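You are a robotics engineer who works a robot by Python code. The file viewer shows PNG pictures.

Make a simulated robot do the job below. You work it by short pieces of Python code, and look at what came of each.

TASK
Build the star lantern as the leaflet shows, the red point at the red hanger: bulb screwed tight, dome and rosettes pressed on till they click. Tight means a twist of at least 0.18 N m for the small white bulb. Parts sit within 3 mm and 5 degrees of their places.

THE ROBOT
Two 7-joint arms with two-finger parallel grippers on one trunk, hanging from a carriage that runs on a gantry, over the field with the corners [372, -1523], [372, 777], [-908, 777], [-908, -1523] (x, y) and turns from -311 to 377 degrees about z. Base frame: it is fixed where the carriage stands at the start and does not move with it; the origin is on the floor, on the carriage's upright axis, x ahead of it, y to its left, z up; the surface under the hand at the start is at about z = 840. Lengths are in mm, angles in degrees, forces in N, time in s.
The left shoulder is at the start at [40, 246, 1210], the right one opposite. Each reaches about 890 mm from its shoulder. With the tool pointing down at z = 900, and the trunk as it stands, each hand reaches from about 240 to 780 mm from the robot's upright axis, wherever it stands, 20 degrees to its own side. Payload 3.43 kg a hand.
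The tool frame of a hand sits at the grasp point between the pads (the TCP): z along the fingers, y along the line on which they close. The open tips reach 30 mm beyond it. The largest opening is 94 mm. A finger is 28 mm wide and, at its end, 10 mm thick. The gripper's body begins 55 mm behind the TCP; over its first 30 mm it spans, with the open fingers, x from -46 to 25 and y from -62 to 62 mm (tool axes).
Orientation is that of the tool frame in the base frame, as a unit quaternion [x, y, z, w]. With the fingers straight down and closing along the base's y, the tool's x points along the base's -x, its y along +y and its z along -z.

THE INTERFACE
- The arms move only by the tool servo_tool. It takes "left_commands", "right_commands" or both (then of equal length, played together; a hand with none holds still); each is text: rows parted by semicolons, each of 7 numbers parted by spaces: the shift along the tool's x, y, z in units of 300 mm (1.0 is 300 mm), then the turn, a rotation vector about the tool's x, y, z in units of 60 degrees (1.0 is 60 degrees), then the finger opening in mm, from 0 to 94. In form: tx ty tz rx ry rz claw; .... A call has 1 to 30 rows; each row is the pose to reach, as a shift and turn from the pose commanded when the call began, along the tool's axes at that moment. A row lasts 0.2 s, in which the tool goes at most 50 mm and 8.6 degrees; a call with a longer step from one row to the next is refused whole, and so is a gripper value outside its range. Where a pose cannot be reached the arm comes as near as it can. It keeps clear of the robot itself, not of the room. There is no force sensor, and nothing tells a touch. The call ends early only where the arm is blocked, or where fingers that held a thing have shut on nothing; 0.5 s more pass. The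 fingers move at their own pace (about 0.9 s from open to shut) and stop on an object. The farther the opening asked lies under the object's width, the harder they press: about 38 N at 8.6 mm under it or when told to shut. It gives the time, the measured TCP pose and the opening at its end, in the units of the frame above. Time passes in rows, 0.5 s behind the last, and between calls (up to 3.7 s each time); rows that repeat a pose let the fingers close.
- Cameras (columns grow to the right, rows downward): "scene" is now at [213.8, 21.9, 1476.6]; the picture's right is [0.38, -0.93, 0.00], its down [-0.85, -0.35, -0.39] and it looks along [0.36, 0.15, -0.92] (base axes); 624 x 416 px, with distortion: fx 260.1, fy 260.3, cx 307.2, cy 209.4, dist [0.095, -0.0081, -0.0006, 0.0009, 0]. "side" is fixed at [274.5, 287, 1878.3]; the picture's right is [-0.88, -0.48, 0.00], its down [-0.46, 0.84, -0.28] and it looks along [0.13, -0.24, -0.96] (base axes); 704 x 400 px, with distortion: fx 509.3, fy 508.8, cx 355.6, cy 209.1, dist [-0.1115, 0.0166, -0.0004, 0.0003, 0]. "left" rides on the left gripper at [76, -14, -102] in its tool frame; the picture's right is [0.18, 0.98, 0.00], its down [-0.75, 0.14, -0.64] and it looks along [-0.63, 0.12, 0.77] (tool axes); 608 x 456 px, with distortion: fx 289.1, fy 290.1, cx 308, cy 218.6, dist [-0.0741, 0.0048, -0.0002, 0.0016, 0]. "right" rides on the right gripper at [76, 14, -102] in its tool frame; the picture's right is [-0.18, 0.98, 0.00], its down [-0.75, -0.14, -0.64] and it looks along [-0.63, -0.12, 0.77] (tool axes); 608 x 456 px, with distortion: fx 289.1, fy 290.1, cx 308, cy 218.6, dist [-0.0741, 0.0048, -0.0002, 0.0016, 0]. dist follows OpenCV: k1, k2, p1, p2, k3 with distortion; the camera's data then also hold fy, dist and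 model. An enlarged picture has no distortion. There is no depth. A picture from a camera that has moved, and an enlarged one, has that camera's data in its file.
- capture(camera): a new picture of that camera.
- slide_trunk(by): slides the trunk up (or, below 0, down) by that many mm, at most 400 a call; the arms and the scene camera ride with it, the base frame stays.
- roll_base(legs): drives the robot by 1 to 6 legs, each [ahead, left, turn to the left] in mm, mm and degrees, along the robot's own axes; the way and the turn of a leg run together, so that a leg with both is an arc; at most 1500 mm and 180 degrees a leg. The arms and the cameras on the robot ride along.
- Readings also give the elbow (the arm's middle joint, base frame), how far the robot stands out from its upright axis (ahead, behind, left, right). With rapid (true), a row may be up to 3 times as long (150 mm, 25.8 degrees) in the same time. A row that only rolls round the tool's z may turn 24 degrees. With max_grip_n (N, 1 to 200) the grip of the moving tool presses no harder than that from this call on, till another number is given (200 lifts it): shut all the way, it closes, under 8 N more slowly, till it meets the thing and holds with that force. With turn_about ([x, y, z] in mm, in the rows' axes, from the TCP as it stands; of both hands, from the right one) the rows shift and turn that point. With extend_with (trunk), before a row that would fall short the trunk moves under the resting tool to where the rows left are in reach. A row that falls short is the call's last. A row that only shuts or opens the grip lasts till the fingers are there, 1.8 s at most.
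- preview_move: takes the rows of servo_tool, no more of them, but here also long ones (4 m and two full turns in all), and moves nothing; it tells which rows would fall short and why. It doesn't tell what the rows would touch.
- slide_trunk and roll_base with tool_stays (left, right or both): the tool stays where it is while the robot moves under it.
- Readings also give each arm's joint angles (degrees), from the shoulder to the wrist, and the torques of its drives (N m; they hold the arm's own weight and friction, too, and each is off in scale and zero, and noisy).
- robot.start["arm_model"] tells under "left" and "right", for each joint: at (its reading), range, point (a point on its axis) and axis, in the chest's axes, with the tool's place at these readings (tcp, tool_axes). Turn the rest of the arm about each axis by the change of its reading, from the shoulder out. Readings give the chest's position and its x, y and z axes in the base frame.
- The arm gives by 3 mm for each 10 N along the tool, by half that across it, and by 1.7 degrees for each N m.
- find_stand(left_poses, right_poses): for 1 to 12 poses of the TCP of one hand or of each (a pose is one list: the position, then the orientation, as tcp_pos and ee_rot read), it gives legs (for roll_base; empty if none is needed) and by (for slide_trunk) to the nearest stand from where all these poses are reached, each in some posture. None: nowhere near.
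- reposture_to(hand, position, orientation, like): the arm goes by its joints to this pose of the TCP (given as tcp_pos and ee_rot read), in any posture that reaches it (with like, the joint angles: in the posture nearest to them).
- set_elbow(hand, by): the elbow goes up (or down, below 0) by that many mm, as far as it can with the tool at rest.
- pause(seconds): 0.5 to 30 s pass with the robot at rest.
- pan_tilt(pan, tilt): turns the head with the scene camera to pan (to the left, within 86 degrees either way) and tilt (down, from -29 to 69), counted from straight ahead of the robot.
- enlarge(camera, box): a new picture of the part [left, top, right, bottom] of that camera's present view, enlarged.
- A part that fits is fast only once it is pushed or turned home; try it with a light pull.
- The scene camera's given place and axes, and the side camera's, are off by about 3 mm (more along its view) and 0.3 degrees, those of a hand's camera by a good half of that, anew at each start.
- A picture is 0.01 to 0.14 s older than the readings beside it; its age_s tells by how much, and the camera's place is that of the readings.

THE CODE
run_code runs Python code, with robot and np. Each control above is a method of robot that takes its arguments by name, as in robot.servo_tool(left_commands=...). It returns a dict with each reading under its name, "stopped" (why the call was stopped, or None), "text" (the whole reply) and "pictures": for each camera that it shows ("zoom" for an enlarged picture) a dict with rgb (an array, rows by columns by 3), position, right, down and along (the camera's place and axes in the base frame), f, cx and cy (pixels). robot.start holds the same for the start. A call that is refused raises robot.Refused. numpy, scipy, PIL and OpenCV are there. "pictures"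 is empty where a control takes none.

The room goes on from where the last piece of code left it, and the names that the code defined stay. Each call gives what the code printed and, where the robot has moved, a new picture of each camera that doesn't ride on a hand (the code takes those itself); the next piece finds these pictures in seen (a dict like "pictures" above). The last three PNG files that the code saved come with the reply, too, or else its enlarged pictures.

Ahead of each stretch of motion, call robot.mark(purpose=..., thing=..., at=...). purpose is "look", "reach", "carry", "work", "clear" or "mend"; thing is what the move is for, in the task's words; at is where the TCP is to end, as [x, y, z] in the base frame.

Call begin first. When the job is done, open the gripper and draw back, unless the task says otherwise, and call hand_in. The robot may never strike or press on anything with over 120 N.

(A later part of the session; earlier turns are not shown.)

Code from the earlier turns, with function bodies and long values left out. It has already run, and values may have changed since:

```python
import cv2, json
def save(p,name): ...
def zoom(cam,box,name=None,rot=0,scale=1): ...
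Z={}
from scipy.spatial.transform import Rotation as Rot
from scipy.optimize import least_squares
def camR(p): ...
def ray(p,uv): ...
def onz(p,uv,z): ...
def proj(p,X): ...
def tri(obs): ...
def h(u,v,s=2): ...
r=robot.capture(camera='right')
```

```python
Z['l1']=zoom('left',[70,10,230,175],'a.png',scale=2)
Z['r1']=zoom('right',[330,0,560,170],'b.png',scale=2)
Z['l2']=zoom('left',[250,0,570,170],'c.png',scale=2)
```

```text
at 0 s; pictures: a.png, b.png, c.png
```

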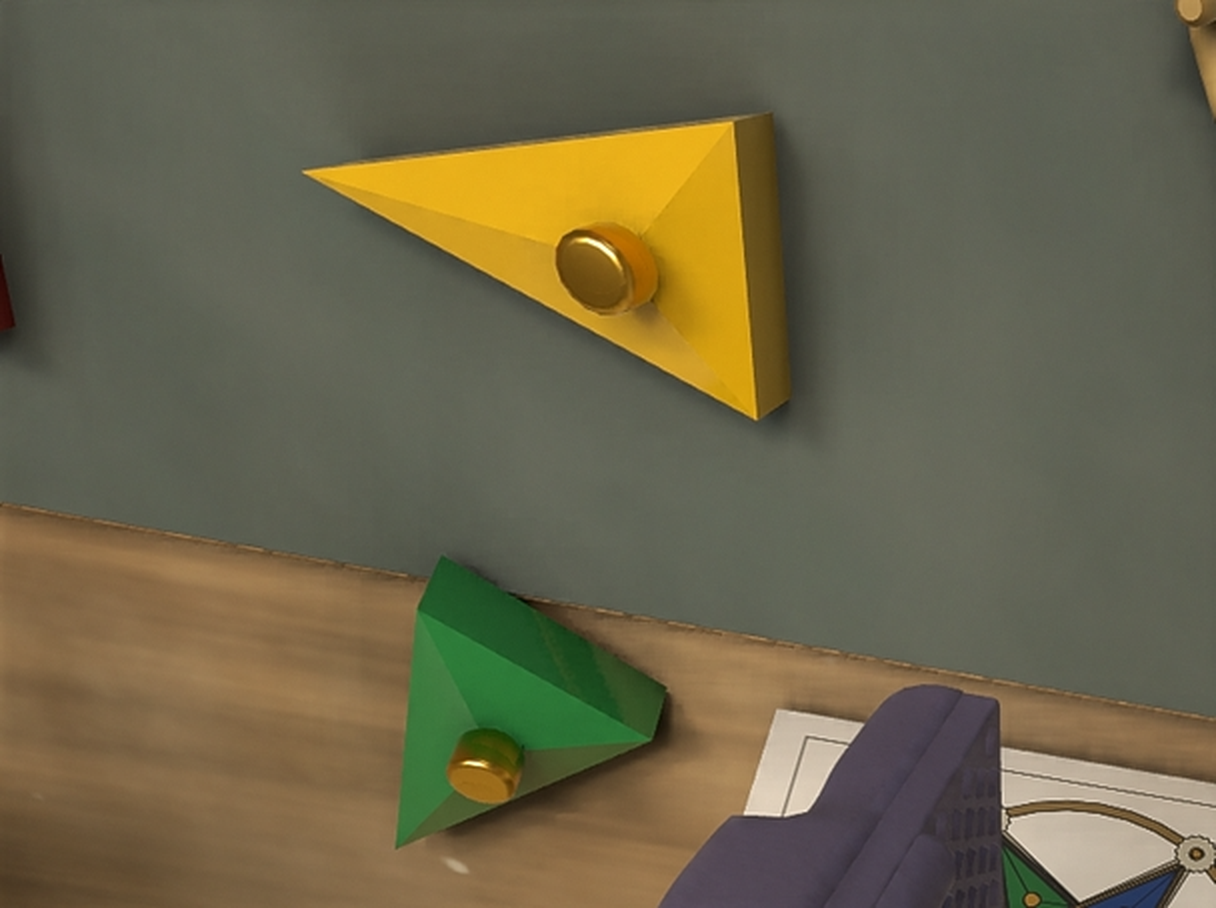

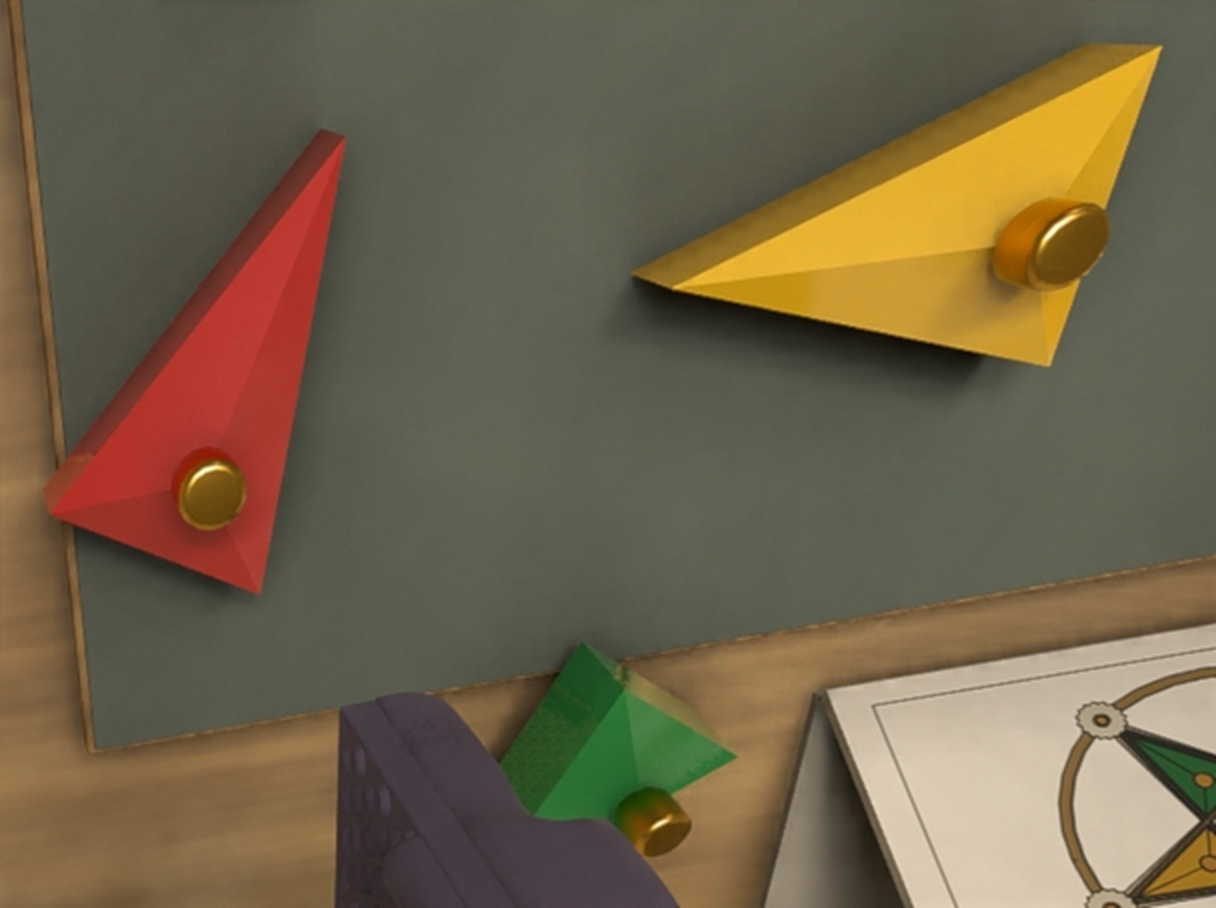

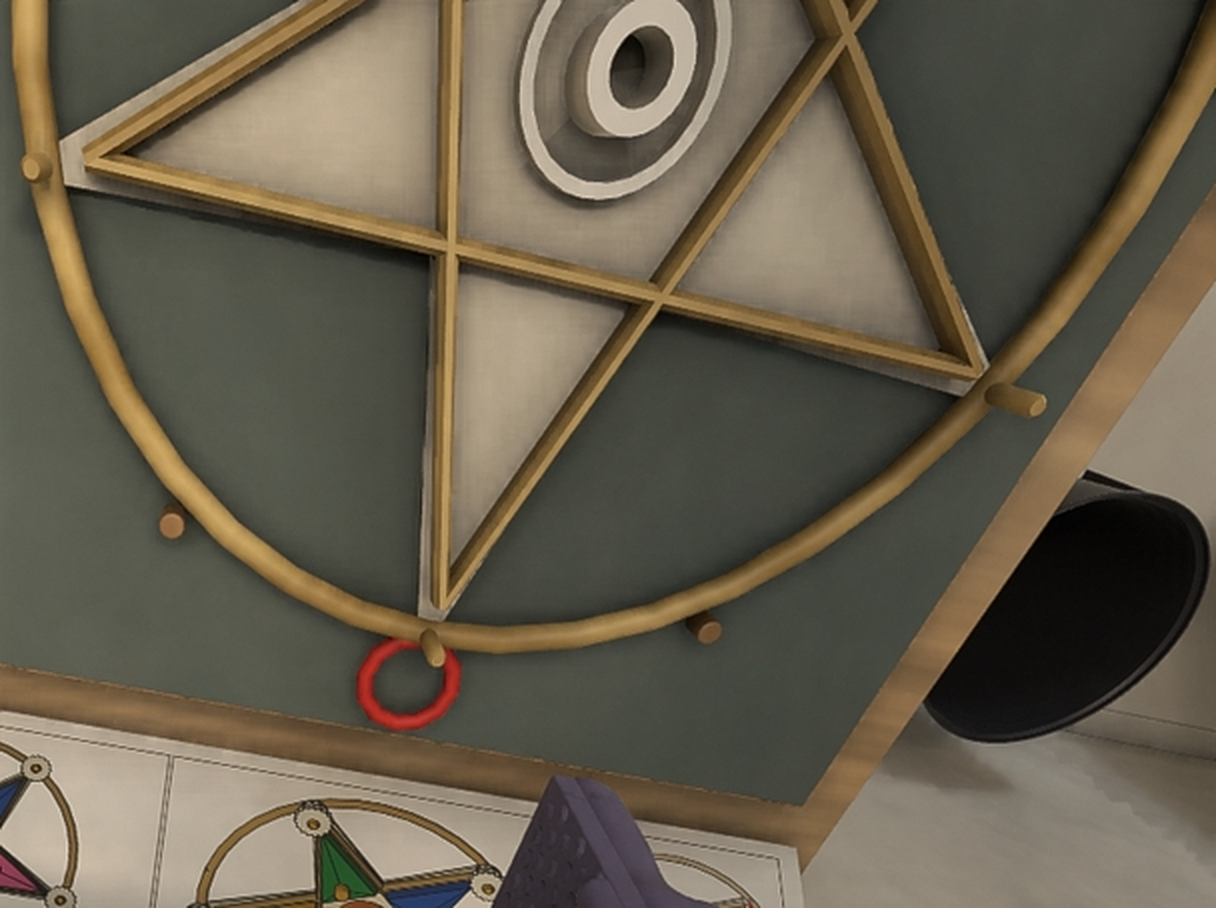

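```python
Z['s3']=zoom('scene',[150,165,310,315])
OBS={
'y_tip':dict(l1=(302,172),r1=(677,290),s2=(588,389),d2=(690,448)),
'y_A':dict(l1=(733,121),r1=(1162,46),s2=(376,367)),
'y_B':dict(l1=(756,420),r1=(1050,366),s2=(427,256)),
'y_Ab':dict(l1=(772,113),r1=(1087,43),s2=(374,381),d2=(628,735)),
'y_tipb':dict(r1=(632,275),s2=(582,403)),
'y_knob':dict(l1=(590,270),r1=(1072,243),s2=(450,313)),
'r_tip':dict(r1=(347,137),d2=(905,320)),
'r_tipb':dict(r1=(320,129),s2=(708,548),d2=(901,345)),
'r_A':dict(r1=(261,594),s2=(820,365),d2=(688,150)),
'r_B':dict(r1=(50,513),s2=(914,466),d2=(833,68)),
'r_knob':dict(r1=(213,495),s2=(852,431),d2=(797,129)),
'g_tip':dict(l1=(397,849),s2=(760,99),d2=(280,138)),
'g_A':dict(l1=(418,608),r1=(625,685),s2=(645,207),d2=(447,322)),
'g_B':dict(l1=(652,739),r1=(737,756),s2=(575,128),d2=(288,400)),
'g_Ab':dict(l1=(443,556),r1=(583,642),s2=(642,236),d2=(465,342)),
'g_Bb':dict(l1=(667,688),s2=(571,157)),
'g_knob':dict(l1=(483,779),r1=(665,832),s2=(652,117),d2=(317,282)),
'mat1':dict(r1=(94,748),s2=(916,325),d2=(630,18)),
'spot':dict(l1=(455,865),s2=(755,87),d2=(237,144)),
'Va':dict(s3=(598,296),l2=(659,296)),
'Vb':dict(s3=(718,345),l2=(451,247)),
'Vc':dict(s3=(695,478),d3=(646,321)),
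'Vd':dict(s3=(553,511),d3=(670,497)),
'Ve':dict(s3=(496,394),l2=(846,37),d3=(511,576)),
'sock':dict(s3=(605,394),l2=(642,66),d3=(538,423)),
'Pr':dict(s3=(760,114),l2=(434,658)),
'Py':dict(s3=(943,419),l2=(33,168)),
'Pp':dict(s3=(383,191),l2=(1035,404)),
'Pg':dict(s3=(651,744),d3=(957,367)),
'S1':dict(s3=(922,234),l2=(171,524)),
'S2':dict(s3=(574,99),l2=(708,631)),
'S3':dict(s3=(801,706),d3=(919,204),s1=(137,213)),
'S4':dict(s3=(606,711),d3=(906,430)),
'S5':dict(s3=(421,751),d3=(935,648)),
'S6':dict(s3=(352,595),d3=(746,749)),
'ros1':dict(s1=(580,706),d1=(856,468)),
'ros2':dict(s1=(888,774),d1=(917,229)),
'ros3':dict(s1=(955,515),d1=(729,146)),
'bulb':dict(s1=(385,491),d1=(690,605)),
'p_knob':dict(s1=(714,22),d1=(319,279)),
'p_tip':dict(s1=(953,139),d1=(419,102)),
'p_A':dict(s1=(595,112),d1=(369,409)),
'p_B':dict(s2=(336,477),d1=(189,316)),
'b_knob':dict(s2=(701,690),d2=(1100,379)),
'b_tip':dict(s1=(984,151),d1=(431,75)),
'b_A':dict(s2=(754,648),d2=(1042,311)),
'b_B':dict(s2=(714,786),d2=(1198,390)),
}
def corr(p,c):
    q=dict(p); R=Rot.from_rotvec(np.radians(c[3:6])).as_matrix()@camR(p)
    q['position']=np.array(p['position'])+c[:3]; q['right'],q['down'],q['along']=R.T; return q
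cams=['s','d','l','r']; sig={'s':(3,.3),'d':(3,.3),'l':(1.8,.2),'r':(1.8,.2)}
names=list(OBS)
X0=np.array([tri([(Z[k],h(*uv)) for k,uv in OBS[n].items()])[0] for n in names])
def res(x):
    C={c:x[6*i:6*i+6] for i,c in enumerate(cams)}; X=x[24:].reshape(-1,3); out=[]
    P={k:corr(Z[k],C[k[0]]) for k in Z}
    for i,n in enumerate(names):
        for k,uv in OBS[n].items(): out+=list((proj(P[k],X[i])[0]-h(*uv))/0.6)
    for c in cams: out+=list(C[c][:3]/sig[c][0])+list(C[c][3:]/sig[c][1])
    return np.array(out)
s=least_squares(res,np.r_[np.zeros(24),X0.ravel()],loss='soft_l1')
print(s.x[:24].reshape(4,6)); X=dict(zip(names,s.x[24:].reshape(-1,3))); rr=res(s.x); j=0
for n in names:
    m=2*len(OBS[n]); print(n,X[n],np.abs(rr[j:j+m]).max().round(1)); j+=m
C0={c:s.x[6*i:6*i+6] for i,c in enumerate(cams)}
```

```text
[[ 1.29  1.95 -0.93  0.1  -0.14  0.17]
 [-0.52  0.15  2.84 -0.04  0.03 -0.15]
 [-1.01 -2.66 -0.92 -0.03  0.16  0.04]
 [ 0.69  0.96  0.41  0.06 -0.09 -0.11]]
y_tip [417.16 -34.03 873.86] 1.4
y_A [394.06  46.56 873.15] 0.4
y_B [446.08  44.44 873.34] 1.1
y_Ab [394.13  46.38 853.23] 0.7
y_tipb [416.89 -35.56 856.06] 0.5
y_knob [418.63  26.46 894.74] 0.7
r_tip [379.99 -99.31 873.76] 0.1
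r_tipb [379.88 -99.52 853.4 ] 1.1
r_A [ 461.96 -116.83  873.95] 0.7
r_B [ 436.43 -161.92  871.79] 0.6
r_knob [ 432.97 -129.96  893.63] 0.4
g_tip [574.68 -65.77 862.03] 0.7
g_A [498.65 -33.08 876.77] 2.5
g_B [530.85   5.13 861.13] 1.3
g_Ab [494.31 -36.39 858.2 ] 1.3
g_Bb [526.15   1.58 842.1 ] 0.2
g_knob [534.28 -22.65 886.94] 1.7
mat1 [ 502.79 -156.22  850.78] 1.7
spot [590.59 -64.79 842.99] 0.8
Va [357.59 298.62 866.11] 0.3
Vb [357.8  239.37 863.22] 0.5
Vc [300.17 220.18 864.25] 0.1
Vd [264.39 269.18 864.67] 0.4
Ve [300.58 318.86 864.27] 1.0
sock [316.01 269.12 877.14] 0.9
Pr [462.32 267.3  880.22] 0.0
Py [361.05 129.71 878.91] 0.3
Pp [361.05 404.93 883.97] 0.5
Pg [197.21 183.03 875.39] 1.0
S1 [441.39 176.69 864.79] 0.4
S2 [441.43 358.22 867.02] 0.1
S3 [233.24 137.07 862.63] 0.3
S4 [201.73 209.55 861.62] 0.3
S5 [160.24 269.91 863.4 ] 0.2
S6 [202.19 329.91 862.21] 0.1
ros1 [178.02   2.31 880.72] 0.3
ros2 [190.8  -62.56 880.46] 0.3
ros3 [243.53 -59.5  880.83] 0.1
bulb [200.97  56.99 892.64] 0.0
p_knob [320.51  26.91 894.32] 0.2
p_tip [320.4  -34.37 872.34] 0.0
p_A [294.44  45.54 871.47] 0.1
p_B [346.97  45.65 871.08] 0.4
b_knob [ 320.56 -103.14  891.85] 0.7
b_tip [320.63 -42.   873.24] 1.1
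b_A [ 345.87 -121.34  873.46] 0.4
b_B [ 294.36 -121.14  872.54] 0.4
at 0 s; pictures: 021_zoom.png
```

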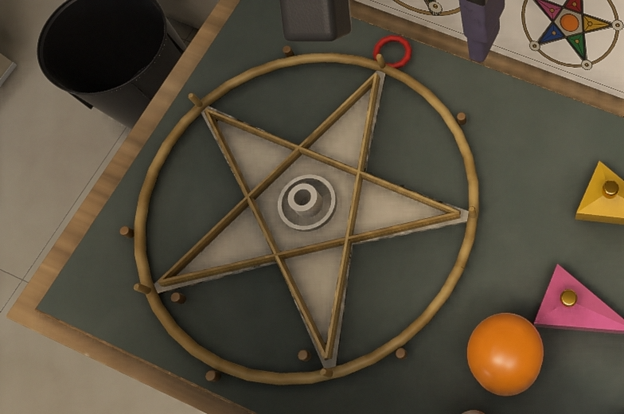

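```python
R0=np.diag([-1.,1,-1])
def Rz(a): return Rot.from_euler('z',a,degrees=True).as_matrix()
def down(psi): return Rz(psi)@R0
def pose(p,R): return [float(v) for v in list(p)+list(Rot.from_matrix(R).as_quat())]
ng=np.cross(X['g_tip']-X['g_A'],X['g_B']-X['g_A']); ng/=np.linalg.norm(ng); print('green normal',ng,np.degrees(np.arccos(ng[2])),np.degrees(np.arctan2(ng[1],ng[0])))
def tilt(n):
    a=np.cross([0,0,1],n); s=np.linalg.norm(a)
    return Rot.from_rotvec(a/s*np.arcsin(s)).as_matrix() if s>1e-9 else np.eye(3)
PS=[pose([201,57,905],down(0)),pose([316,269,910],down(0)),pose([316,269,910],down(-300)),pose([320,27,912],down(-200)),pose([320,-103,912],down(-90)),
 pose(X['g_knob']+18*ng,tilt(ng)@down(-45)),pose([433,-130,912],down(-30)),pose([175,-125,890],down(-90)),pose([178,2,890],down(-90)),pose([361,408,900],down(-90)),pose([198,355,900],down(-90)),pose([462,269,950],down(-90))]
r=robot.find_stand(left_poses=PS); print(r['text'])
AM=robot.start['arm_model']['left']
def fk(q,full=False):
    T=np.eye(4); pts=[];axs=[]
    for i in range(7):
        a=np.array(AM['axis'][i]);a/=np.linalg.norm(a);p=np.array(AM['point'][i])
        pts.append(T[:3,:3]@p+T[:3,3]); axs.append(T[:3,:3]@a)
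        R=Rot.from_rotvec(a*np.radians(q[i]-AM['at'][i])).as_matrix(); M=np.eye(4);M[:3,:3]=R;M[:3,3]=p-R@p; T=T@M
    P=T[:3,:3]@np.array(AM['tcp'])+T[:3,3]; R=T[:3,:3]@np.array(AM['tool_axes']).T
    return (P,R,np.array(pts),np.array(axs)) if full else (P,R)
lo,hi=np.array(AM['range']).T
def ik(p,R,q0,w=0.02):
    f=lambda q:np.r_[fk(q)[0]-p,200*Rot.from_matrix(fk(q)[1]@R.T).as_rotvec(),w*(q-q0)]
    s=least_squares(f,np.clip(q0,lo+.1,hi-.1),bounds=(lo,hi)); return s.x,np.linalg.norm(s.fun[:6])
for base in [(-130,-130),(-150,-130)]:
    print(base)
    for P in PS:
        R=Rot.from_quat(P[3:]).as_matrix(); psi=np.degrees(np.arctan2(-R[1,0],-R[0,0])); psi=psi-360 if psi>20 else psi
        q0=np.array(AM['at']); q0[6]+=psi; q0[4]=-70
        q,e=ik(np.array(P[:3])-[base[0],base[1],1210],R,q0); print(np.round(P[:3]),round(psi),q.round(0),round(e,1),fk(q,True)[2][3]+[base[0],base[1],1210])
```

```text
green normal [0.26 0.17 0.95] 18.06060658379064 33.63039274483286
legs: [[0.0, 0.0, -15.0]]
by: 100.0
(-130, -130)
[201.  57. 905.] 0 [ 87.  48. -95. 132. -84.  -5. 172.] 11.3 [ 158.69  347.9  1195.12]
[316. 269. 910.] 0 [ 116.   62. -130.  106.  -70.    7.  131.] 0.0 [  81.04  404.19 1269.69]
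[316. 269. 910.] -300 [ 116.   62. -130.  106.  -70.    7. -169.] 0.0 [  81.05  404.18 1269.7 ]
[320.  27. 912.] -200 [ 108.   31. -120.  110.  -66.    8.  -33.] 0.0 [ 205.17  265.62 1289.39]
[ 320. -103.  912.] -90 [ 105.   11. -115.   99.  -66.   11.   87.] 0.0 [ 239.82  152.29 1285.28]
[539. -20. 904.] -46 [  94.   -5. -147.   29.  -52.   66.   97.] 23.0 [ 246.9    68.78 1208.85]
[ 433. -130.  912.] -30 [ 104.   -3. -123.   66.  -64.   25.  131.] 0.0 [ 241.67   73.06 1272.36]
[ 175. -125.  890.] -90 [ 102.    7. -112.  121.  -66.    0.  112.] 0.0 [ 244.54  127.14 1270.97]
[178.   2. 890.] -90 [ 105.   30. -118.  135.  -66.   -5.  101.] 0.0 [ 211.93  259.29 1274.19]
[361. 408. 900.] -90 [ 116.   60. -141.   79.  -64.   18.   18.] 0.0 [  90.07  398.27 1271.35]
[198. 355. 900.] -90 [ 111.   91. -119.  117.  -83.   -4.   26.] 0.0 [ -65.6   455.48 1203.2 ]
[462. 269. 950.] -90 [ 114.   36. -138.   70.  -64.   29.   33.] 0.0 [ 180.53  300.42 1302.88]
(-150, -130)
[201.  57. 905.] 0 [ 89.  46. -97. 129. -84.  -5. 172.] 4.5 [ 147.34  338.59 1201.3 ]
[316. 269. 910.] 0 [ 115.   59. -131.  102.  -69.    9.  130.] 0.0 [  76.42  393.36 1274.68]
[316. 269. 910.] -300 [ 115.   59. -131.  102.  -69.    9. -170.] 0.0 [  76.43  393.35 1274.68]
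[320.  27. 912.] -200 [ 108.   29. -120.  105.  -66.    9.  -36.] 0.0 [ 189.05  257.89 1289.05]
[ 320. -103.  912.] -90 [ 105.   10. -116.   95.  -66.   13.   84.] 0.0 [ 220.64  146.52 1284.25]
[539. -20. 904.] -46 [  94.   -5. -147.   27.  -49.   66.   99.] 34.3 [ 227.     69.84 1204.43]
[ 433. -130.  912.] -30 [ 103.   -6. -127.   60.  -62.   30.  129.] 0.0 [ 219.75   56.24 1268.48]
[ 175. -125.  890.] -90 [ 102.    8. -112.  118.  -66.    1.  109.] 0.0 [ 224.31  131.99 1271.18]
[178.   2. 890.] -90 [ 105.   30. -118.  131.  -66.   -3.   97.] 0.0 [ 190.95  261.03 1274.87]
[361. 408. 900.] -90 [ 115.   55. -143.   74.  -62.   22.   18.] 0.0 [  90.2   383.56 1274.73]
[198. 355. 900.] -90 [ 113.   87. -122.  114.  -82.   -3.   26.] 0.0 [ -65.37  453.49 1211.  ]
[462. 269. 950.] -90 [ 112.   32. -142.   64.  -61.   34.   32.] 0.0 [ 174.75  278.73 1300.87]
at 0 s; pictures: scene, side
```

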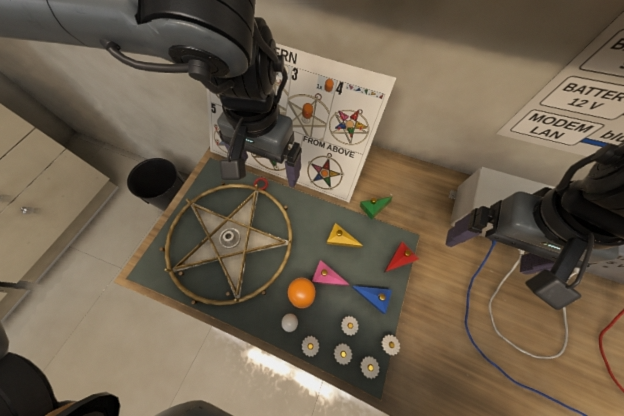

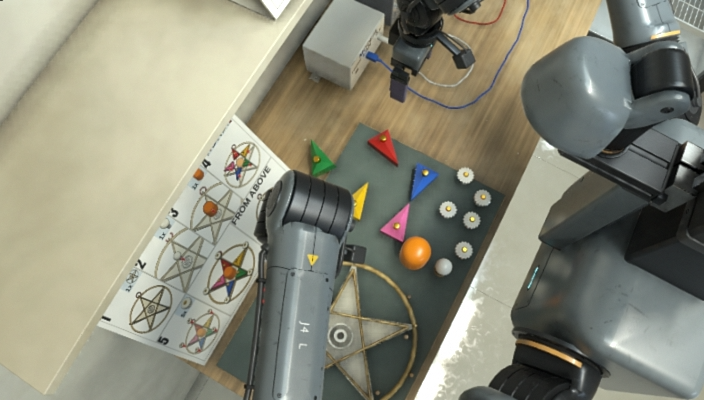

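```python
def ikm(p,R,q0):
    mid=(lo+hi)/2; half=(hi-lo)/2
    f=lambda q:np.r_[fk(q)[0]-p,200*Rot.from_matrix(fk(q)[1]@R.T).as_rotvec(),0.5*((q-mid)/half)[:6]**4]
    s=least_squares(f,np.clip(q0,lo+.1,hi-.1),bounds=(lo,hi),max_nfev=60); return s.x,np.linalg.norm(s.fun[:6])
PS[0]=pose([201,57,905],down(-25))
for base in [(-70,-110,-20,0),(-90,-110,-20,0),(-70,-60,-15,0),(-80,-110,-20,50)]:
    print(base); B=Rz(base[2]); o=np.array([base[0],base[1],1210+base[3]])
    for P in PS:
        R=Rot.from_quat(P[3:]).as_matrix(); psi=np.degrees(np.arctan2(-R[1,0],-R[0,0])); psi=psi-360 if psi>20 else psi
        q0=np.array(AM['at']); q0[6]+=psi; q0[4]=-70
        q,e=ikm(B.T@(np.array(P[:3])-o),B.T@R,q0); print(np.round(P[:3]),round(psi),q.round(0),round(e,1),np.minimum(q-lo,hi-q)[:6].min().round())
```

```text
(-70, -110, -20, 0)
[201.  57. 905.] -25 [  85.   61. -101.  144.  -84.   -3.  168.] 57.3 0.0
[316. 269. 910.] 0 [ 39. 112. -60. 133. -65.   0. 136.] 0.0 11.0
[316. 269. 910.] -300 [  42.  111.  -62.  133.  -66.   -0. -165.] 0.0 11.0
[320.  27. 912.] -200 [ 112.   58. -124.  138.  -72.   -3.  -13.] 0.0 6.0
[ 320. -103.  912.] -90 [ 110.   31. -120.  127.  -65.    3.  112.] 0.0 17.0
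[539. -20. 904.] -46 [ 103.   38. -123.   76.  -67.   34.  103.] 0.0 17.0
[ 433. -130.  912.] -30 [ 108.   28. -121.  103.  -65.   10.  153.] 0.0 19.0
[ 175. -125.  890.] -90 [ 107.   11. -117.  140.  -62.   -7.  144.] 0.0 4.0
[178.   2. 890.] -90 [  84.   40. -104.  144.  -84.   -8.  124.] 46.7 0.0
[361. 408. 900.] -90 [ 45. 112. -71. 107. -63.   8.  19.] 0.0 21.0
[198. 355. 900.] -90 [ 48. 135. -89. 137. -48.  -1.  22.] 0.0 7.0
[462. 269. 950.] -90 [ 142.   83. -147.  102.  -84.    5.   37.] 8.6 0.0
(-90, -110, -20, 0)
[201.  57. 905.] -25 [  86.   63. -101.  144.  -84.   -4.  165.] 45.0 0.0
[316. 269. 910.] 0 [ 38. 109. -57. 129. -67.   1. 135.] 0.0 15.0
[316. 269. 910.] -300 [  37.  109.  -57.  129.  -67.    1. -165.] 0.0 15.0
[320.  27. 912.] -200 [ 112.   58. -124.  134.  -71.   -2.  -17.] 0.0 10.0
[ 320. -103.  912.] -90 [ 110.   32. -120.  123.  -65.    4.  108.] 0.0 19.0
[539. -20. 904.] -46 [ 102.   35. -125.   69.  -68.   37.   99.] 0.0 16.0
[ 433. -130.  912.] -30 [ 107.   27. -121.   99.  -65.   12.  150.] 0.0 19.0
[ 175. -125.  890.] -90 [ 107.   14. -118.  138.  -62.   -6.  139.] 0.0 6.0
[178.   2. 890.] -90 [  85.   44. -103.  144.  -84.   -9.  119.] 36.7 0.0
[361. 408. 900.] -90 [ 47. 109. -70. 103. -67.   8.  18.] 0.0 17.0
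[198. 355. 900.] -90 [ 48. 132. -86. 135. -51.   0.  24.] 0.0 9.0
[462. 269. 950.] -90 [ 136.   81. -141.   99.  -84.    5.   35.] 0.0 0.0
(-70, -60, -15, 0)
[201.  57. 905.] -25 [ 84.  49. -96. 144. -84.  -5. 172.] 33.9 0.0
[316. 269. 910.] 0 [ 10.  96. -21. 133. -78.  -3. 147.] 0.1 6.0
[316. 269. 910.] -300 [  13.   95.  -23.  133.  -79.   -4. -153.] 0.0 5.0
[320.  27. 912.] -200 [ 110.   40. -121.  131.  -67.    1.   -8.] 0.0 13.0
[ 320. -103.  912.] -90 [ 109.   16. -118.  116.  -62.    7.  112.] 0.0 22.0
[539. -20. 904.] -46 [ 100.   22. -124.   65.  -66.   39.  104.] 0.0 18.0
[ 433. -130.  912.] -30 [ 106.   12. -120.   91.  -64.   16.  153.] 0.0 20.0
[ 175. -125.  890.] -90 [ 107.    1. -114.  128.  -61.   -1.  139.] 0.0 16.0
[178.   2. 890.] -90 [  87.   27. -103.  144.  -84.  -10.  132.] 10.6 0.0
[361. 408. 900.] -90 [ 39. 102. -56. 111. -71.   3.  28.] 0.0 13.0
[198. 355. 900.] -90 [ 52. 123. -81. 143. -60.  -6.  35.] 0.0 1.0
[462. 269. 950.] -90 [ 122.   70. -130.  105.  -79.    8.   46.] 0.0 5.0
(-80, -110, -20, 50)
[201.  57. 905.] -25 [ 69.  63. -95. 144. -84. -20. 165.] 28.3 0.0
[316. 269. 910.] 0 [ 57. 104. -81. 127. -67.  -7. 132.] 0.0 17.0
[316. 269. 910.] -300 [  56.  104.  -80.  127.  -66.   -7. -168.] 0.0 17.0
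[320.  27. 912.] -200 [ 100.   58. -120.  132.  -70.  -10.  -19.] 0.0 12.0
[ 320. -103.  912.] -90 [ 101.   31. -120.  121.  -65.   -4.  107.] 0.0 19.0
[539. -20. 904.] -46 [  95.   36. -121.   68.  -66.   32.   99.] 0.0 18.0
[ 433. -130.  912.] -30 [ 100.   27. -119.   98.  -65.    5.  149.] 0.0 19.0
[ 175. -125.  890.] -90 [  97.   12. -121.  134.  -63.  -14.  137.] 0.0 10.0
[178.   2. 890.] -90 [  75.   44. -105.  144.  -84.  -25.  120.] 16.9 0.0
[361. 408. 900.] -90 [ 78. 106. -99. 100. -69.  -0.  14.] 0.0 15.0
[198. 355. 900.] -90 [ 39. 126. -92. 132. -38.  -6.  23.] 0.0 12.0
[462. 269. 950.] -90 [ 102.   85. -111.   99.  -81.   -0.   34.] 0.0 3.0
at 0 s; pictures: none, as the robot has not moved
```

```python
for base in [(-100,-120,0,0),(-100,-120,0,50),(-120,-150,-8,30)]:
    print(base); B=Rz(base[2]); o=np.array([base[0],base[1],1210+base[3]])
    for P in PS:
        R=Rot.from_quat(P[3:]).as_matrix(); psi=np.degrees(np.arctan2(-R[1,0],-R[0,0])); psi=psi-360 if psi>20 else psi
        q0=np.array(AM['at']); q0[6]+=psi; q0[4]=-70
        q,e=ikm(B.T@(np.array(P[:3])-o),B.T@R,q0); print(np.round(P[:3]),round(psi),q.round(0),round(e,1),np.minimum(q-lo,hi-q)[:6].min().round())
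# sizes
S1=corr(Z['s1'],C0['s']); D1=corr(Z['d1'],C0['d']); D3=corr(Z['d3'],C0['d']); S3=corr(Z['s3'],C0['s']); L2=corr(Z['l2'],C0['l'])
d=lambda P,a,b,z:np.linalg.norm(onz(P,h(*a),z)-onz(P,h(*b),z)).round(1)
print('bulb d',d(S1,(309,491),(462,491),892),d(D1,(624,605),(757,605),892))
print('ros d',d(S1,(497,695),(663,714),874),d(D1,(779,466),(921,472),874))
print('dome d',d(S1,(365,213),(628,210),900), onz(S1,h(496,215),900), onz(D1,h(452,518),852))
print('socket od,id',d(D3,(501,423),(575,423),877),d(D3,(519,423),(560,423),877),'ring od,id',d(D3,(467,425),(611,425),864),d(D3,(477,425),(601,425),864))
print(tri([(S3,h(613,404)),(D3,h(539,425))]))
print('holder',onz(D1,h(664,632),852))
# leaflet corners
S0=corr(robot.start['pictures']['scene'],C0['s']); D0=corr(robot.start['pictures']['side'],C0['d'])
print('leaflet foot',onz(S0,(350,202),841),onz(S0,(210,152),841))
o,dd=ray(S0,(396,77)); print('leaflet top',o+dd*((40-o[1])/dd[1]),[ (o+dd*t).round() for t in (500,550,600,650)])
```

```text
(-100, -120, 0, 0)
[201.  57. 905.] -25 [ 109.   39. -121.  140.  -67.   -4.  161.] 0.0 4.0
[316. 269. 910.] 0 [ 112.   67. -124.  113.  -74.    3.  133.] 0.0 10.0
[316. 269. 910.] -300 [ 112.   67. -124.  113.  -74.    3. -167.] 0.0 10.0
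[320.  27. 912.] -200 [ 109.   30. -120.  116.  -65.    6.  -27.] 0.0 19.0
[ 320. -103.  912.] -90 [ 108.    9. -117.  105.  -62.   11.   94.] 0.0 22.0
[539. -20. 904.] -46 [  95.   -6. -147.   31.  -56.   67.   96.] 6.9 0.0
[ 433. -130.  912.] -30 [ 104.   -1. -120.   74.  -65.   21.  136.] 0.0 19.0
[ 175. -125.  890.] -90 [ 107.    2. -114.  125.  -61.    1.  120.] 0.0 19.0
[178.   2. 890.] -90 [ 106.   25. -120.  139.  -64.   -6.  108.] 0.0 5.0
[361. 408. 900.] -90 [ 107.   69. -122.   85.  -75.    7.   16.] 0.0 9.0
[198. 355. 900.] -90 [ 41.  97. -54. 124. -77.  -3.  29.] 0.0 7.0
[462. 269. 950.] -90 [ 111.   44. -127.   79.  -72.   19.   33.] 0.0 12.0
(-100, -120, 0, 50)
[201.  57. 905.] -25 [  99.   39. -121.  135.  -67.  -13.  157.] 0.0 9.0
[316. 269. 910.] 0 [  99.   67. -117.  109.  -71.   -3.  131.] 0.0 13.0
[316. 269. 910.] -300 [  99.   67. -117.  109.  -71.   -3. -169.] 0.0 13.0
[320.  27. 912.] -200 [ 101.   30. -119.  112.  -65.   -0.  -30.] 0.0 19.0
[ 320. -103.  912.] -90 [ 100.    9. -118.  101.  -63.    5.   91.] 0.0 21.0
[539. -20. 904.] -46 [  89.   -7. -147.   28.  -53.   64.   97.] 9.9 0.0
[ 433. -130.  912.] -30 [  96.   -1. -118.   70.  -65.   16.  133.] 0.0 19.0
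[ 175. -125.  890.] -90 [  98.    1. -117.  120.  -63.   -7.  116.] 0.0 21.0
[178.   2. 890.] -90 [  97.   25. -121.  134.  -65.  -15.  104.] 0.0 10.0
[361. 408. 900.] -90 [  95.   68. -114.   82.  -71.    4.   14.] 0.0 13.0
[198. 355. 900.] -90 [ 40.  94. -61. 120. -70.  -8.  26.] 0.0 14.0
[462. 269. 950.] -90 [ 103.   45. -122.   76.  -70.   15.   32.] 0.0 14.0
(-120, -150, -8, 30)
[201.  57. 905.] -25 [ 103.   56. -122.  141.  -71.  -12.  153.] 0.0 3.0
[316. 269. 910.] 0 [  99.   82. -112.  109.  -78.   -3.  125.] 0.0 6.0
[316. 269. 910.] -300 [ 129.   77. -147.  111.  -70.    0. -172.] 3.1 0.0
[320.  27. 912.] -200 [ 105.   46. -121.  118.  -68.   -0.  -33.] 0.0 16.0
[ 320. -103.  912.] -90 [ 104.   23. -119.  110.  -64.    4.   92.] 0.0 20.0
[539. -20. 904.] -46 [  93.    5. -147.   33.  -57.   64.   92.] 0.0 0.0
[ 433. -130.  912.] -30 [ 101.   14. -120.   81.  -65.   14.  135.] 0.0 19.0
[ 175. -125.  890.] -90 [ 101.   14. -119.  129.  -63.   -7.  118.] 0.0 15.0
[178.   2. 890.] -90 [  99.   42. -122.  141.  -68.  -15.  102.] 0.0 3.0
[361. 408. 900.] -90 [  96.   81. -111.   80.  -75.    4.    7.] 0.0 9.0
[198. 355. 900.] -90 [ 53. 107. -77. 119. -65.  -2.  21.] 0.0 19.0
[462. 269. 950.] -90 [ 108.   57. -125.   77.  -73.   14.   27.] 0.0 11.0
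bulb d 32.9 33.2
ros d 35.9 36.4
dome d 58.2 [261.8   56.52 900.  ] [262.61  56.49 852.  ]
socket od,id 25.7 14.2 ring od,id 50.6 43.6
(array([316.29, 269.59, 862.11]), [0.0, 0.0])
holder [200.84  57.11 852.  ]
leaflet foot [528.77  29.13 841.  ] [525.19 453.79 841.  ]
leaflet top [1145.94   40.    729.35] [array([ 605.,   31., 1163.]), array([ 644.,   31., 1132.]), array([ 683.,   32., 1100.]), array([ 722.,   33., 1069.])]
at 0 s; pictures: none, as the robot has not moved
```

```python
PL=[([201,57,905],0),([316,269,910],40),([316,269,910],-260),([320,27,912],-200),([320,-103,912],-90),([533,-24,906],34),([533,-24,950],34),([433,-130,912],0),([175,-125,890],-90),([178,2,890],-90),([361,408,900],-90),([361,408,960],-90),([198,355,900],-90),([462,269,950],-90)]
for base in [(-140,-230,0,0),(-140,-200,0,0),(-140,-200,0,40)]:
    print(base); B=Rz(base[2]); o=np.array([base[0],base[1],1210+base[3]])
    for P,psi in PL:
        q0=np.array(AM['at']); q0[6]+=psi-40; q0[4]=-70
        q,e=ikm(B.T@(np.array(P)-o),B.T@down(psi),q0); print(P,round(psi),q.round(0),round(e,1),np.minimum(q-lo,hi-q)[:6].min().round())
```

```text
(-140, -230, 0, 0)
[201, 57, 905] 0 [ 111.   61. -124.  133.  -72.   -3.  159.] 0.0 11.0
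[316, 269, 910] 40 [ 110.   69. -124.   91.  -75.    7.  151.] 0.0 9.0
[316, 269, 910] -260 [ 110.   69. -124.   91.  -75.    7. -149.] 0.0 9.0
[320, 27, 912] -200 [ 109.   45. -122.  109.  -68.    7.  -48.] 0.0 16.0
[320, -103, 912] -90 [ 108.   25. -120.  106.  -64.   10.   79.] 0.0 20.0
[533, -24, 906] 34 [  96.    4. -132.   34.  -68.   37.  159.] 0.0 15.0
[533, -24, 950] 34 [ 100.    5. -133.   37.  -71.   39.  159.] 0.0 13.0
[433, -130, 912] 0 [ 104.   12. -121.   75.  -66.   20.  154.] 0.0 18.0
[175, -125, 890] -90 [ 106.   24. -119.  131.  -64.   -3.  103.] 0.0 13.0
[178, 2, 890] -90 [ 107.   51. -122.  137.  -69.   -6.   82.] 0.0 7.0
[361, 408, 900] -90 [ 100.   58. -124.   49.  -74.   21.   -7.] 0.0 10.0
[361, 408, 960] -90 [ 111.   57. -132.   51.  -78.   24.   -8.] 0.0 6.0
[198, 355, 900] -90 [ 36.  94. -46.  99. -79.   1.   7.] 0.0 5.0
[462, 269, 950] -90 [ 105.   38. -131.   47.  -74.   30.    9.] 0.0 10.0
(-140, -200, 0, 0)
[201, 57, 905] 0 [ 110.   55. -123.  134.  -70.   -2.  165.] 0.0 10.0
[316, 269, 910] 40 [ 111.   67. -124.   96.  -75.    6.  157.] 0.0 9.0
[316, 269, 910] -260 [ 111.   67. -124.   96.  -75.    6. -143.] 0.0 9.0
[320, 27, 912] -200 [ 109.   40. -122.  109.  -67.    7.  -43.] 0.0 17.0
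[320, -103, 912] -90 [ 108.   20. -120.  104.  -64.   11.   82.] 0.0 20.0
[533, -24, 906] 34 [  96.    0. -134.   33.  -67.   39.  163.] 0.0 13.0
[533, -24, 950] 34 [ 101.    1. -136.   37.  -69.   42.  164.] 0.0 11.0
[433, -130, 912] 0 [ 103.    7. -121.   72.  -65.   22.  155.] 0.0 19.0
[175, -125, 890] -90 [ 106.   18. -118.  129.  -62.   -1.  107.] 0.0 15.0
[178, 2, 890] -90 [ 106.   44. -122.  136.  -68.   -6.   88.] 0.0 8.0
[361, 408, 900] -90 [ 102.   60. -123.   58.  -73.   17.   -1.] 0.0 11.0
[361, 408, 960] -90 [ 114.   59. -131.   60.  -78.   21.   -1.] 0.0 6.0
[198, 355, 900] -90 [ 29.  94. -40. 105. -79.   0.  13.] 0.1 5.0
[462, 269, 950] -90 [ 106.   39. -130.   53.  -73.   27.   15.] 0.0 11.0
(-140, -200, 0, 40)
[201, 57, 905] 0 [ 101.   55. -121.  130.  -69.   -9.  162.] 0.0 14.0
[316, 269, 910] 40 [ 101.   67. -118.   93.  -72.    3.  155.] 0.0 12.0
[316, 269, 910] -260 [ 101.   67. -118.   93.  -72.    3. -145.] 0.0 12.0
[320, 27, 912] -200 [ 102.   40. -120.  107.  -66.    3.  -45.] 0.0 18.0
[320, -103, 912] -90 [ 102.   20. -119.  101.  -64.    6.   80.] 0.0 20.0
[533, -24, 906] 34 [  91.   -1. -137.   29.  -64.   40.  163.] 0.0 10.0
[533, -24, 950] 34 [  96.    1. -134.   34.  -67.   40.  163.] 0.0 13.0
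[433, -130, 912] 0 [  98.    7. -120.   69.  -65.   17.  153.] 0.0 19.0
[175, -125, 890] -90 [  99.   17. -119.  125.  -63.   -7.  104.] 0.0 19.0
[178, 2, 890] -90 [  98.   44. -121.  132.  -67.  -12.   84.] 0.0 12.0
[361, 408, 900] -90 [  94.   59. -118.   55.  -71.   15.   -2.] 0.0 13.0
[361, 408, 960] -90 [ 106.   60. -126.   59.  -75.   18.   -1.] 0.0 9.0
[198, 355, 900] -90 [ 28.  91. -44. 103. -74.  -2.  12.] 0.0 10.0
[462, 269, 950] -90 [ 100.   39. -126.   51.  -71.   24.   14.] 0.0 13.0
at 0 s; pictures: none, as the robot has not moved
```

```python
robot.mark(purpose='reach',thing='small white bulb',at=[201,57,908])
r=robot.roll_base(legs=[[-131,-204,0]]); print(r['text']); ST=r
Z2={}
Z2['l0']=robot.capture(camera='left')['pictures']['left']; save(Z2['l0'],'a.png')
```

```text
time_s: 2.0
left_tcp_pos: [290.3, -15.7, 1087.9]
left_ee_rot: [-0.003, 1.0, 0.0, 0.0]
left_finger_gap: 94.0
left_joint angles: [124.8, 39.6, -106.9, 116.8, -83.7, 26.2, 164.6]
left_joint torques: [16.74, -0.96, 7.43, -6.29, -0.03, -0.13, -0.06]
left_elbow: [142.8, 234.7, 1360.7]
right_tcp_pos: [290.8, -397.2, 1087.2]
right_ee_rot: [-0.003, 1.0, 0.0, 0.0]
right_finger_gap: 94.1
right_joint angles: [125.1, 40.6, -107.2, 117.5, -83.6, 26.2, 164.4]
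right_joint torques: [16.76, -2.62, 6.0, -3.96, 0.23, 0.13, 0.02]
right_elbow: [142.5, -649.1, 1363.3]
trunk travel left (down, up): [-523.0, 258.0]
robot x, y, heading: [-129.1, -207.2, 0.3]
stands out: [472.0, 94.0, 513.0, 518.0]
chest position: [-131.1, -205.2, 1208.7]
chest axes: [[1.0, 0.0058, -0.0001], [-0.0058, 1.0, -0.0001], [0.0001, 0.0001, 1.0]]
head pan, tilt: [22.1, 67.1]
at 2 s; pictures: scene, side, a.png
```

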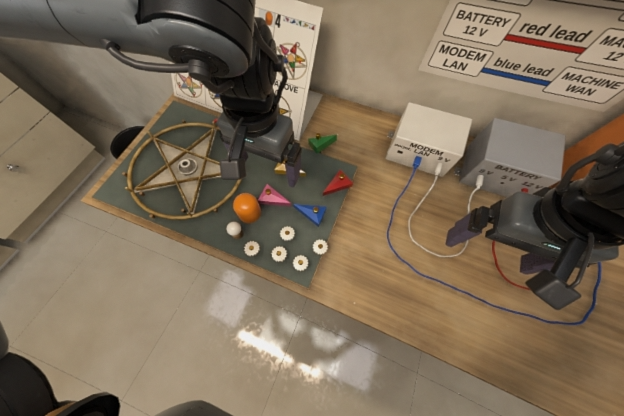

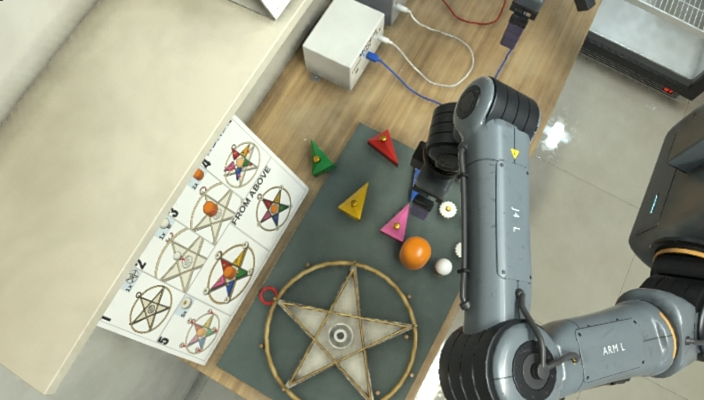

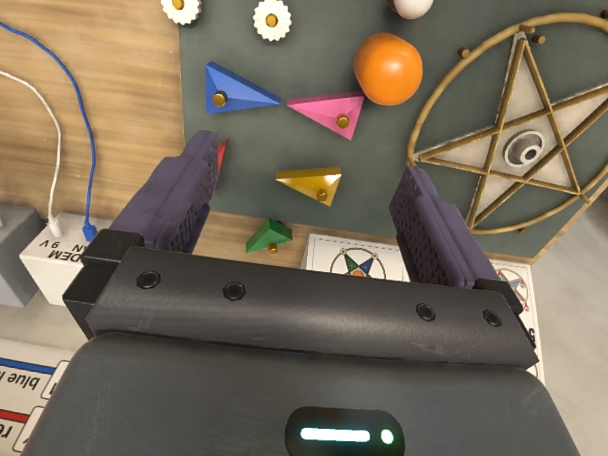

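```python
Z['t1']=zoom('scene',[215,180,305,265],'a.png',scale=2)
Z['t2']=zoom('scene',[118,115,245,225],'b.png',scale=2)
Z['d4']=zoom('side',[255,255,425,400],'c.png',scale=2)
```

```text
at 2 s; pictures: a.png, b.png, c.png
```

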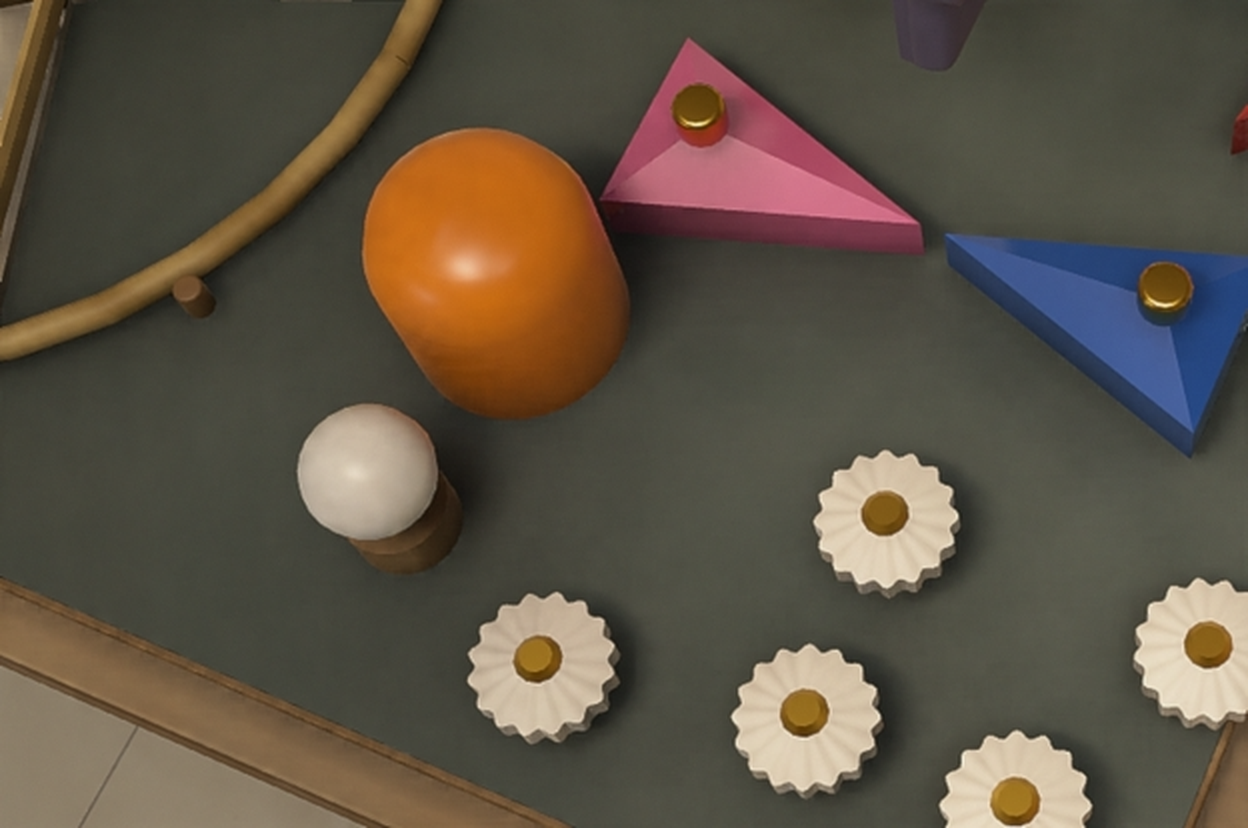

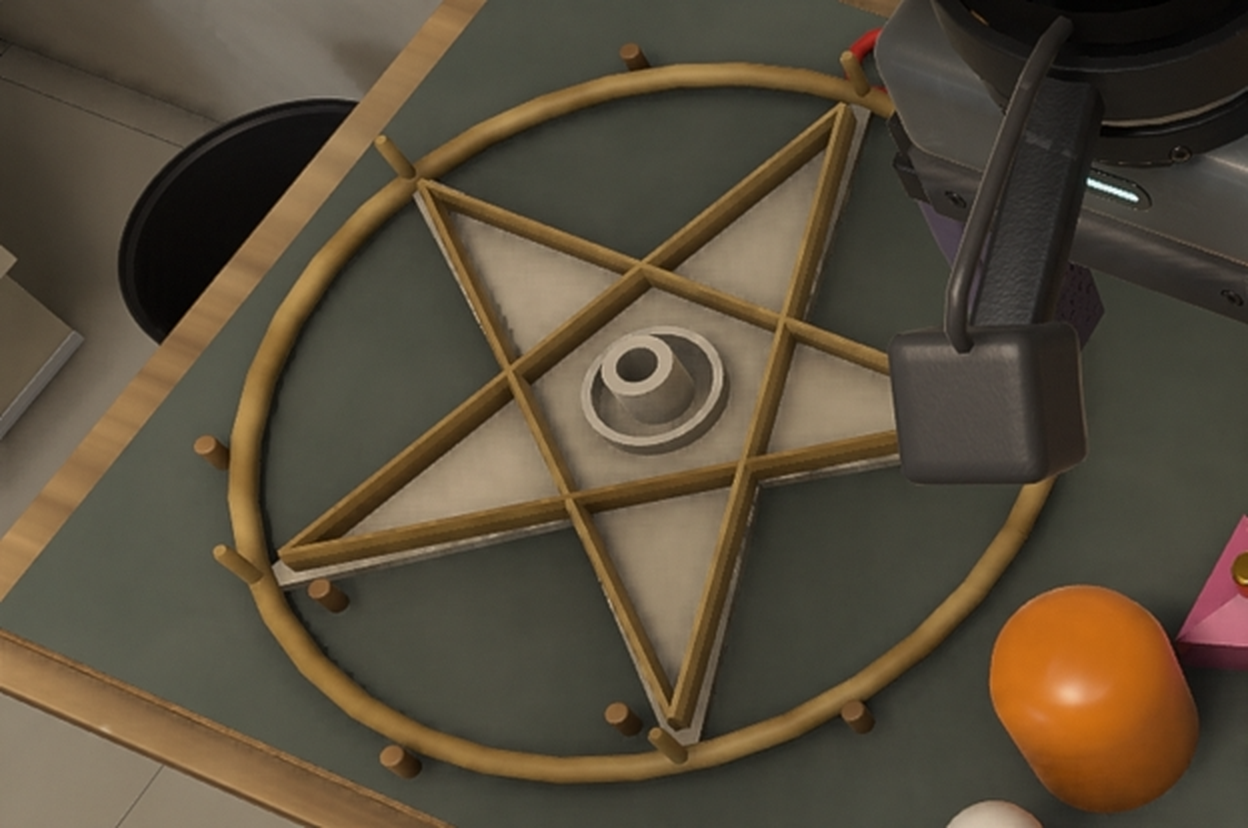

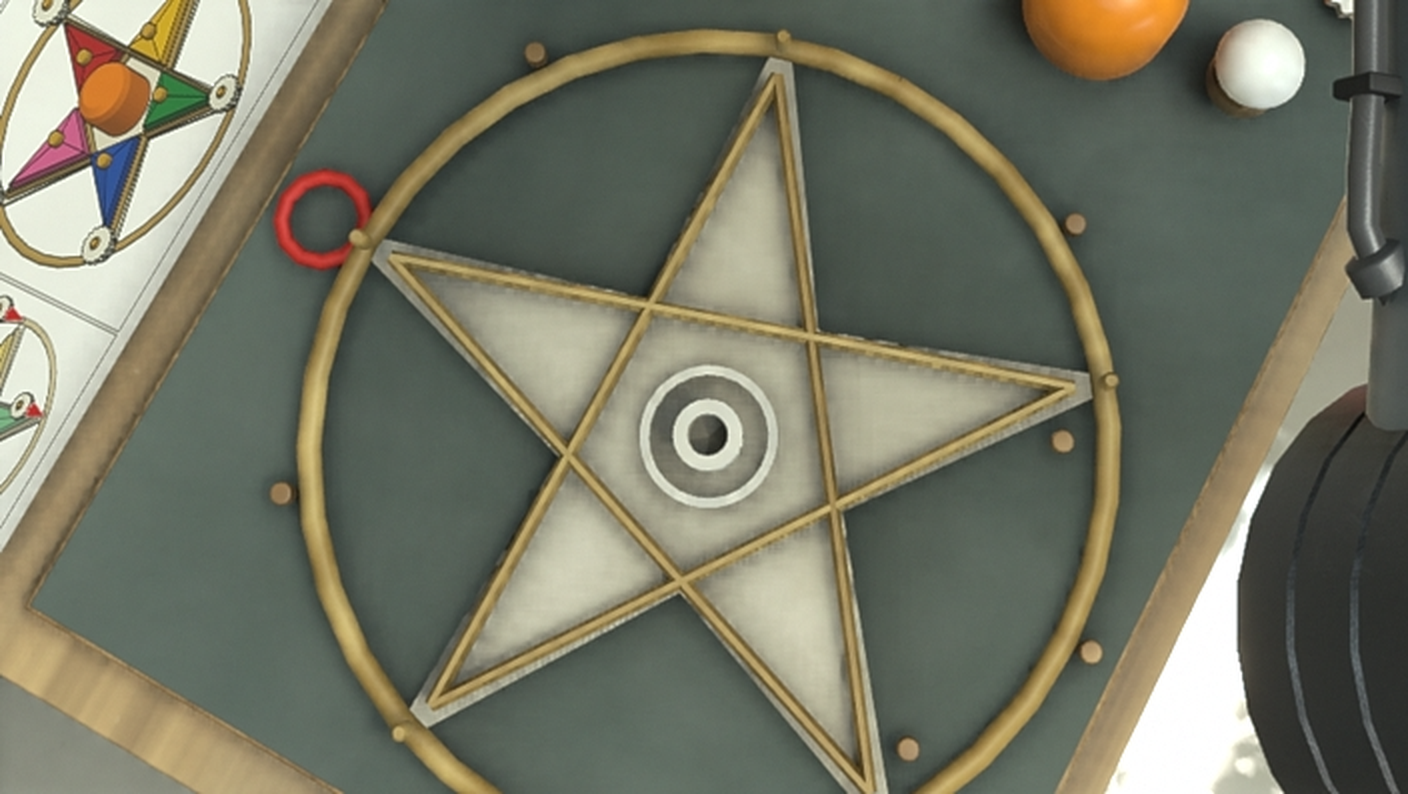

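```python
Z['m1']=zoom('left',[190,0,450,215],'a.png',scale=2)
Z['m2']=zoom('left',[400,10,608,240],'b.png',scale=2)
Z['t3']=zoom('scene',[255,120,365,280],'c.png',scale=2)
```

```text
at 2 s; pictures: a.png, b.png, c.png
```

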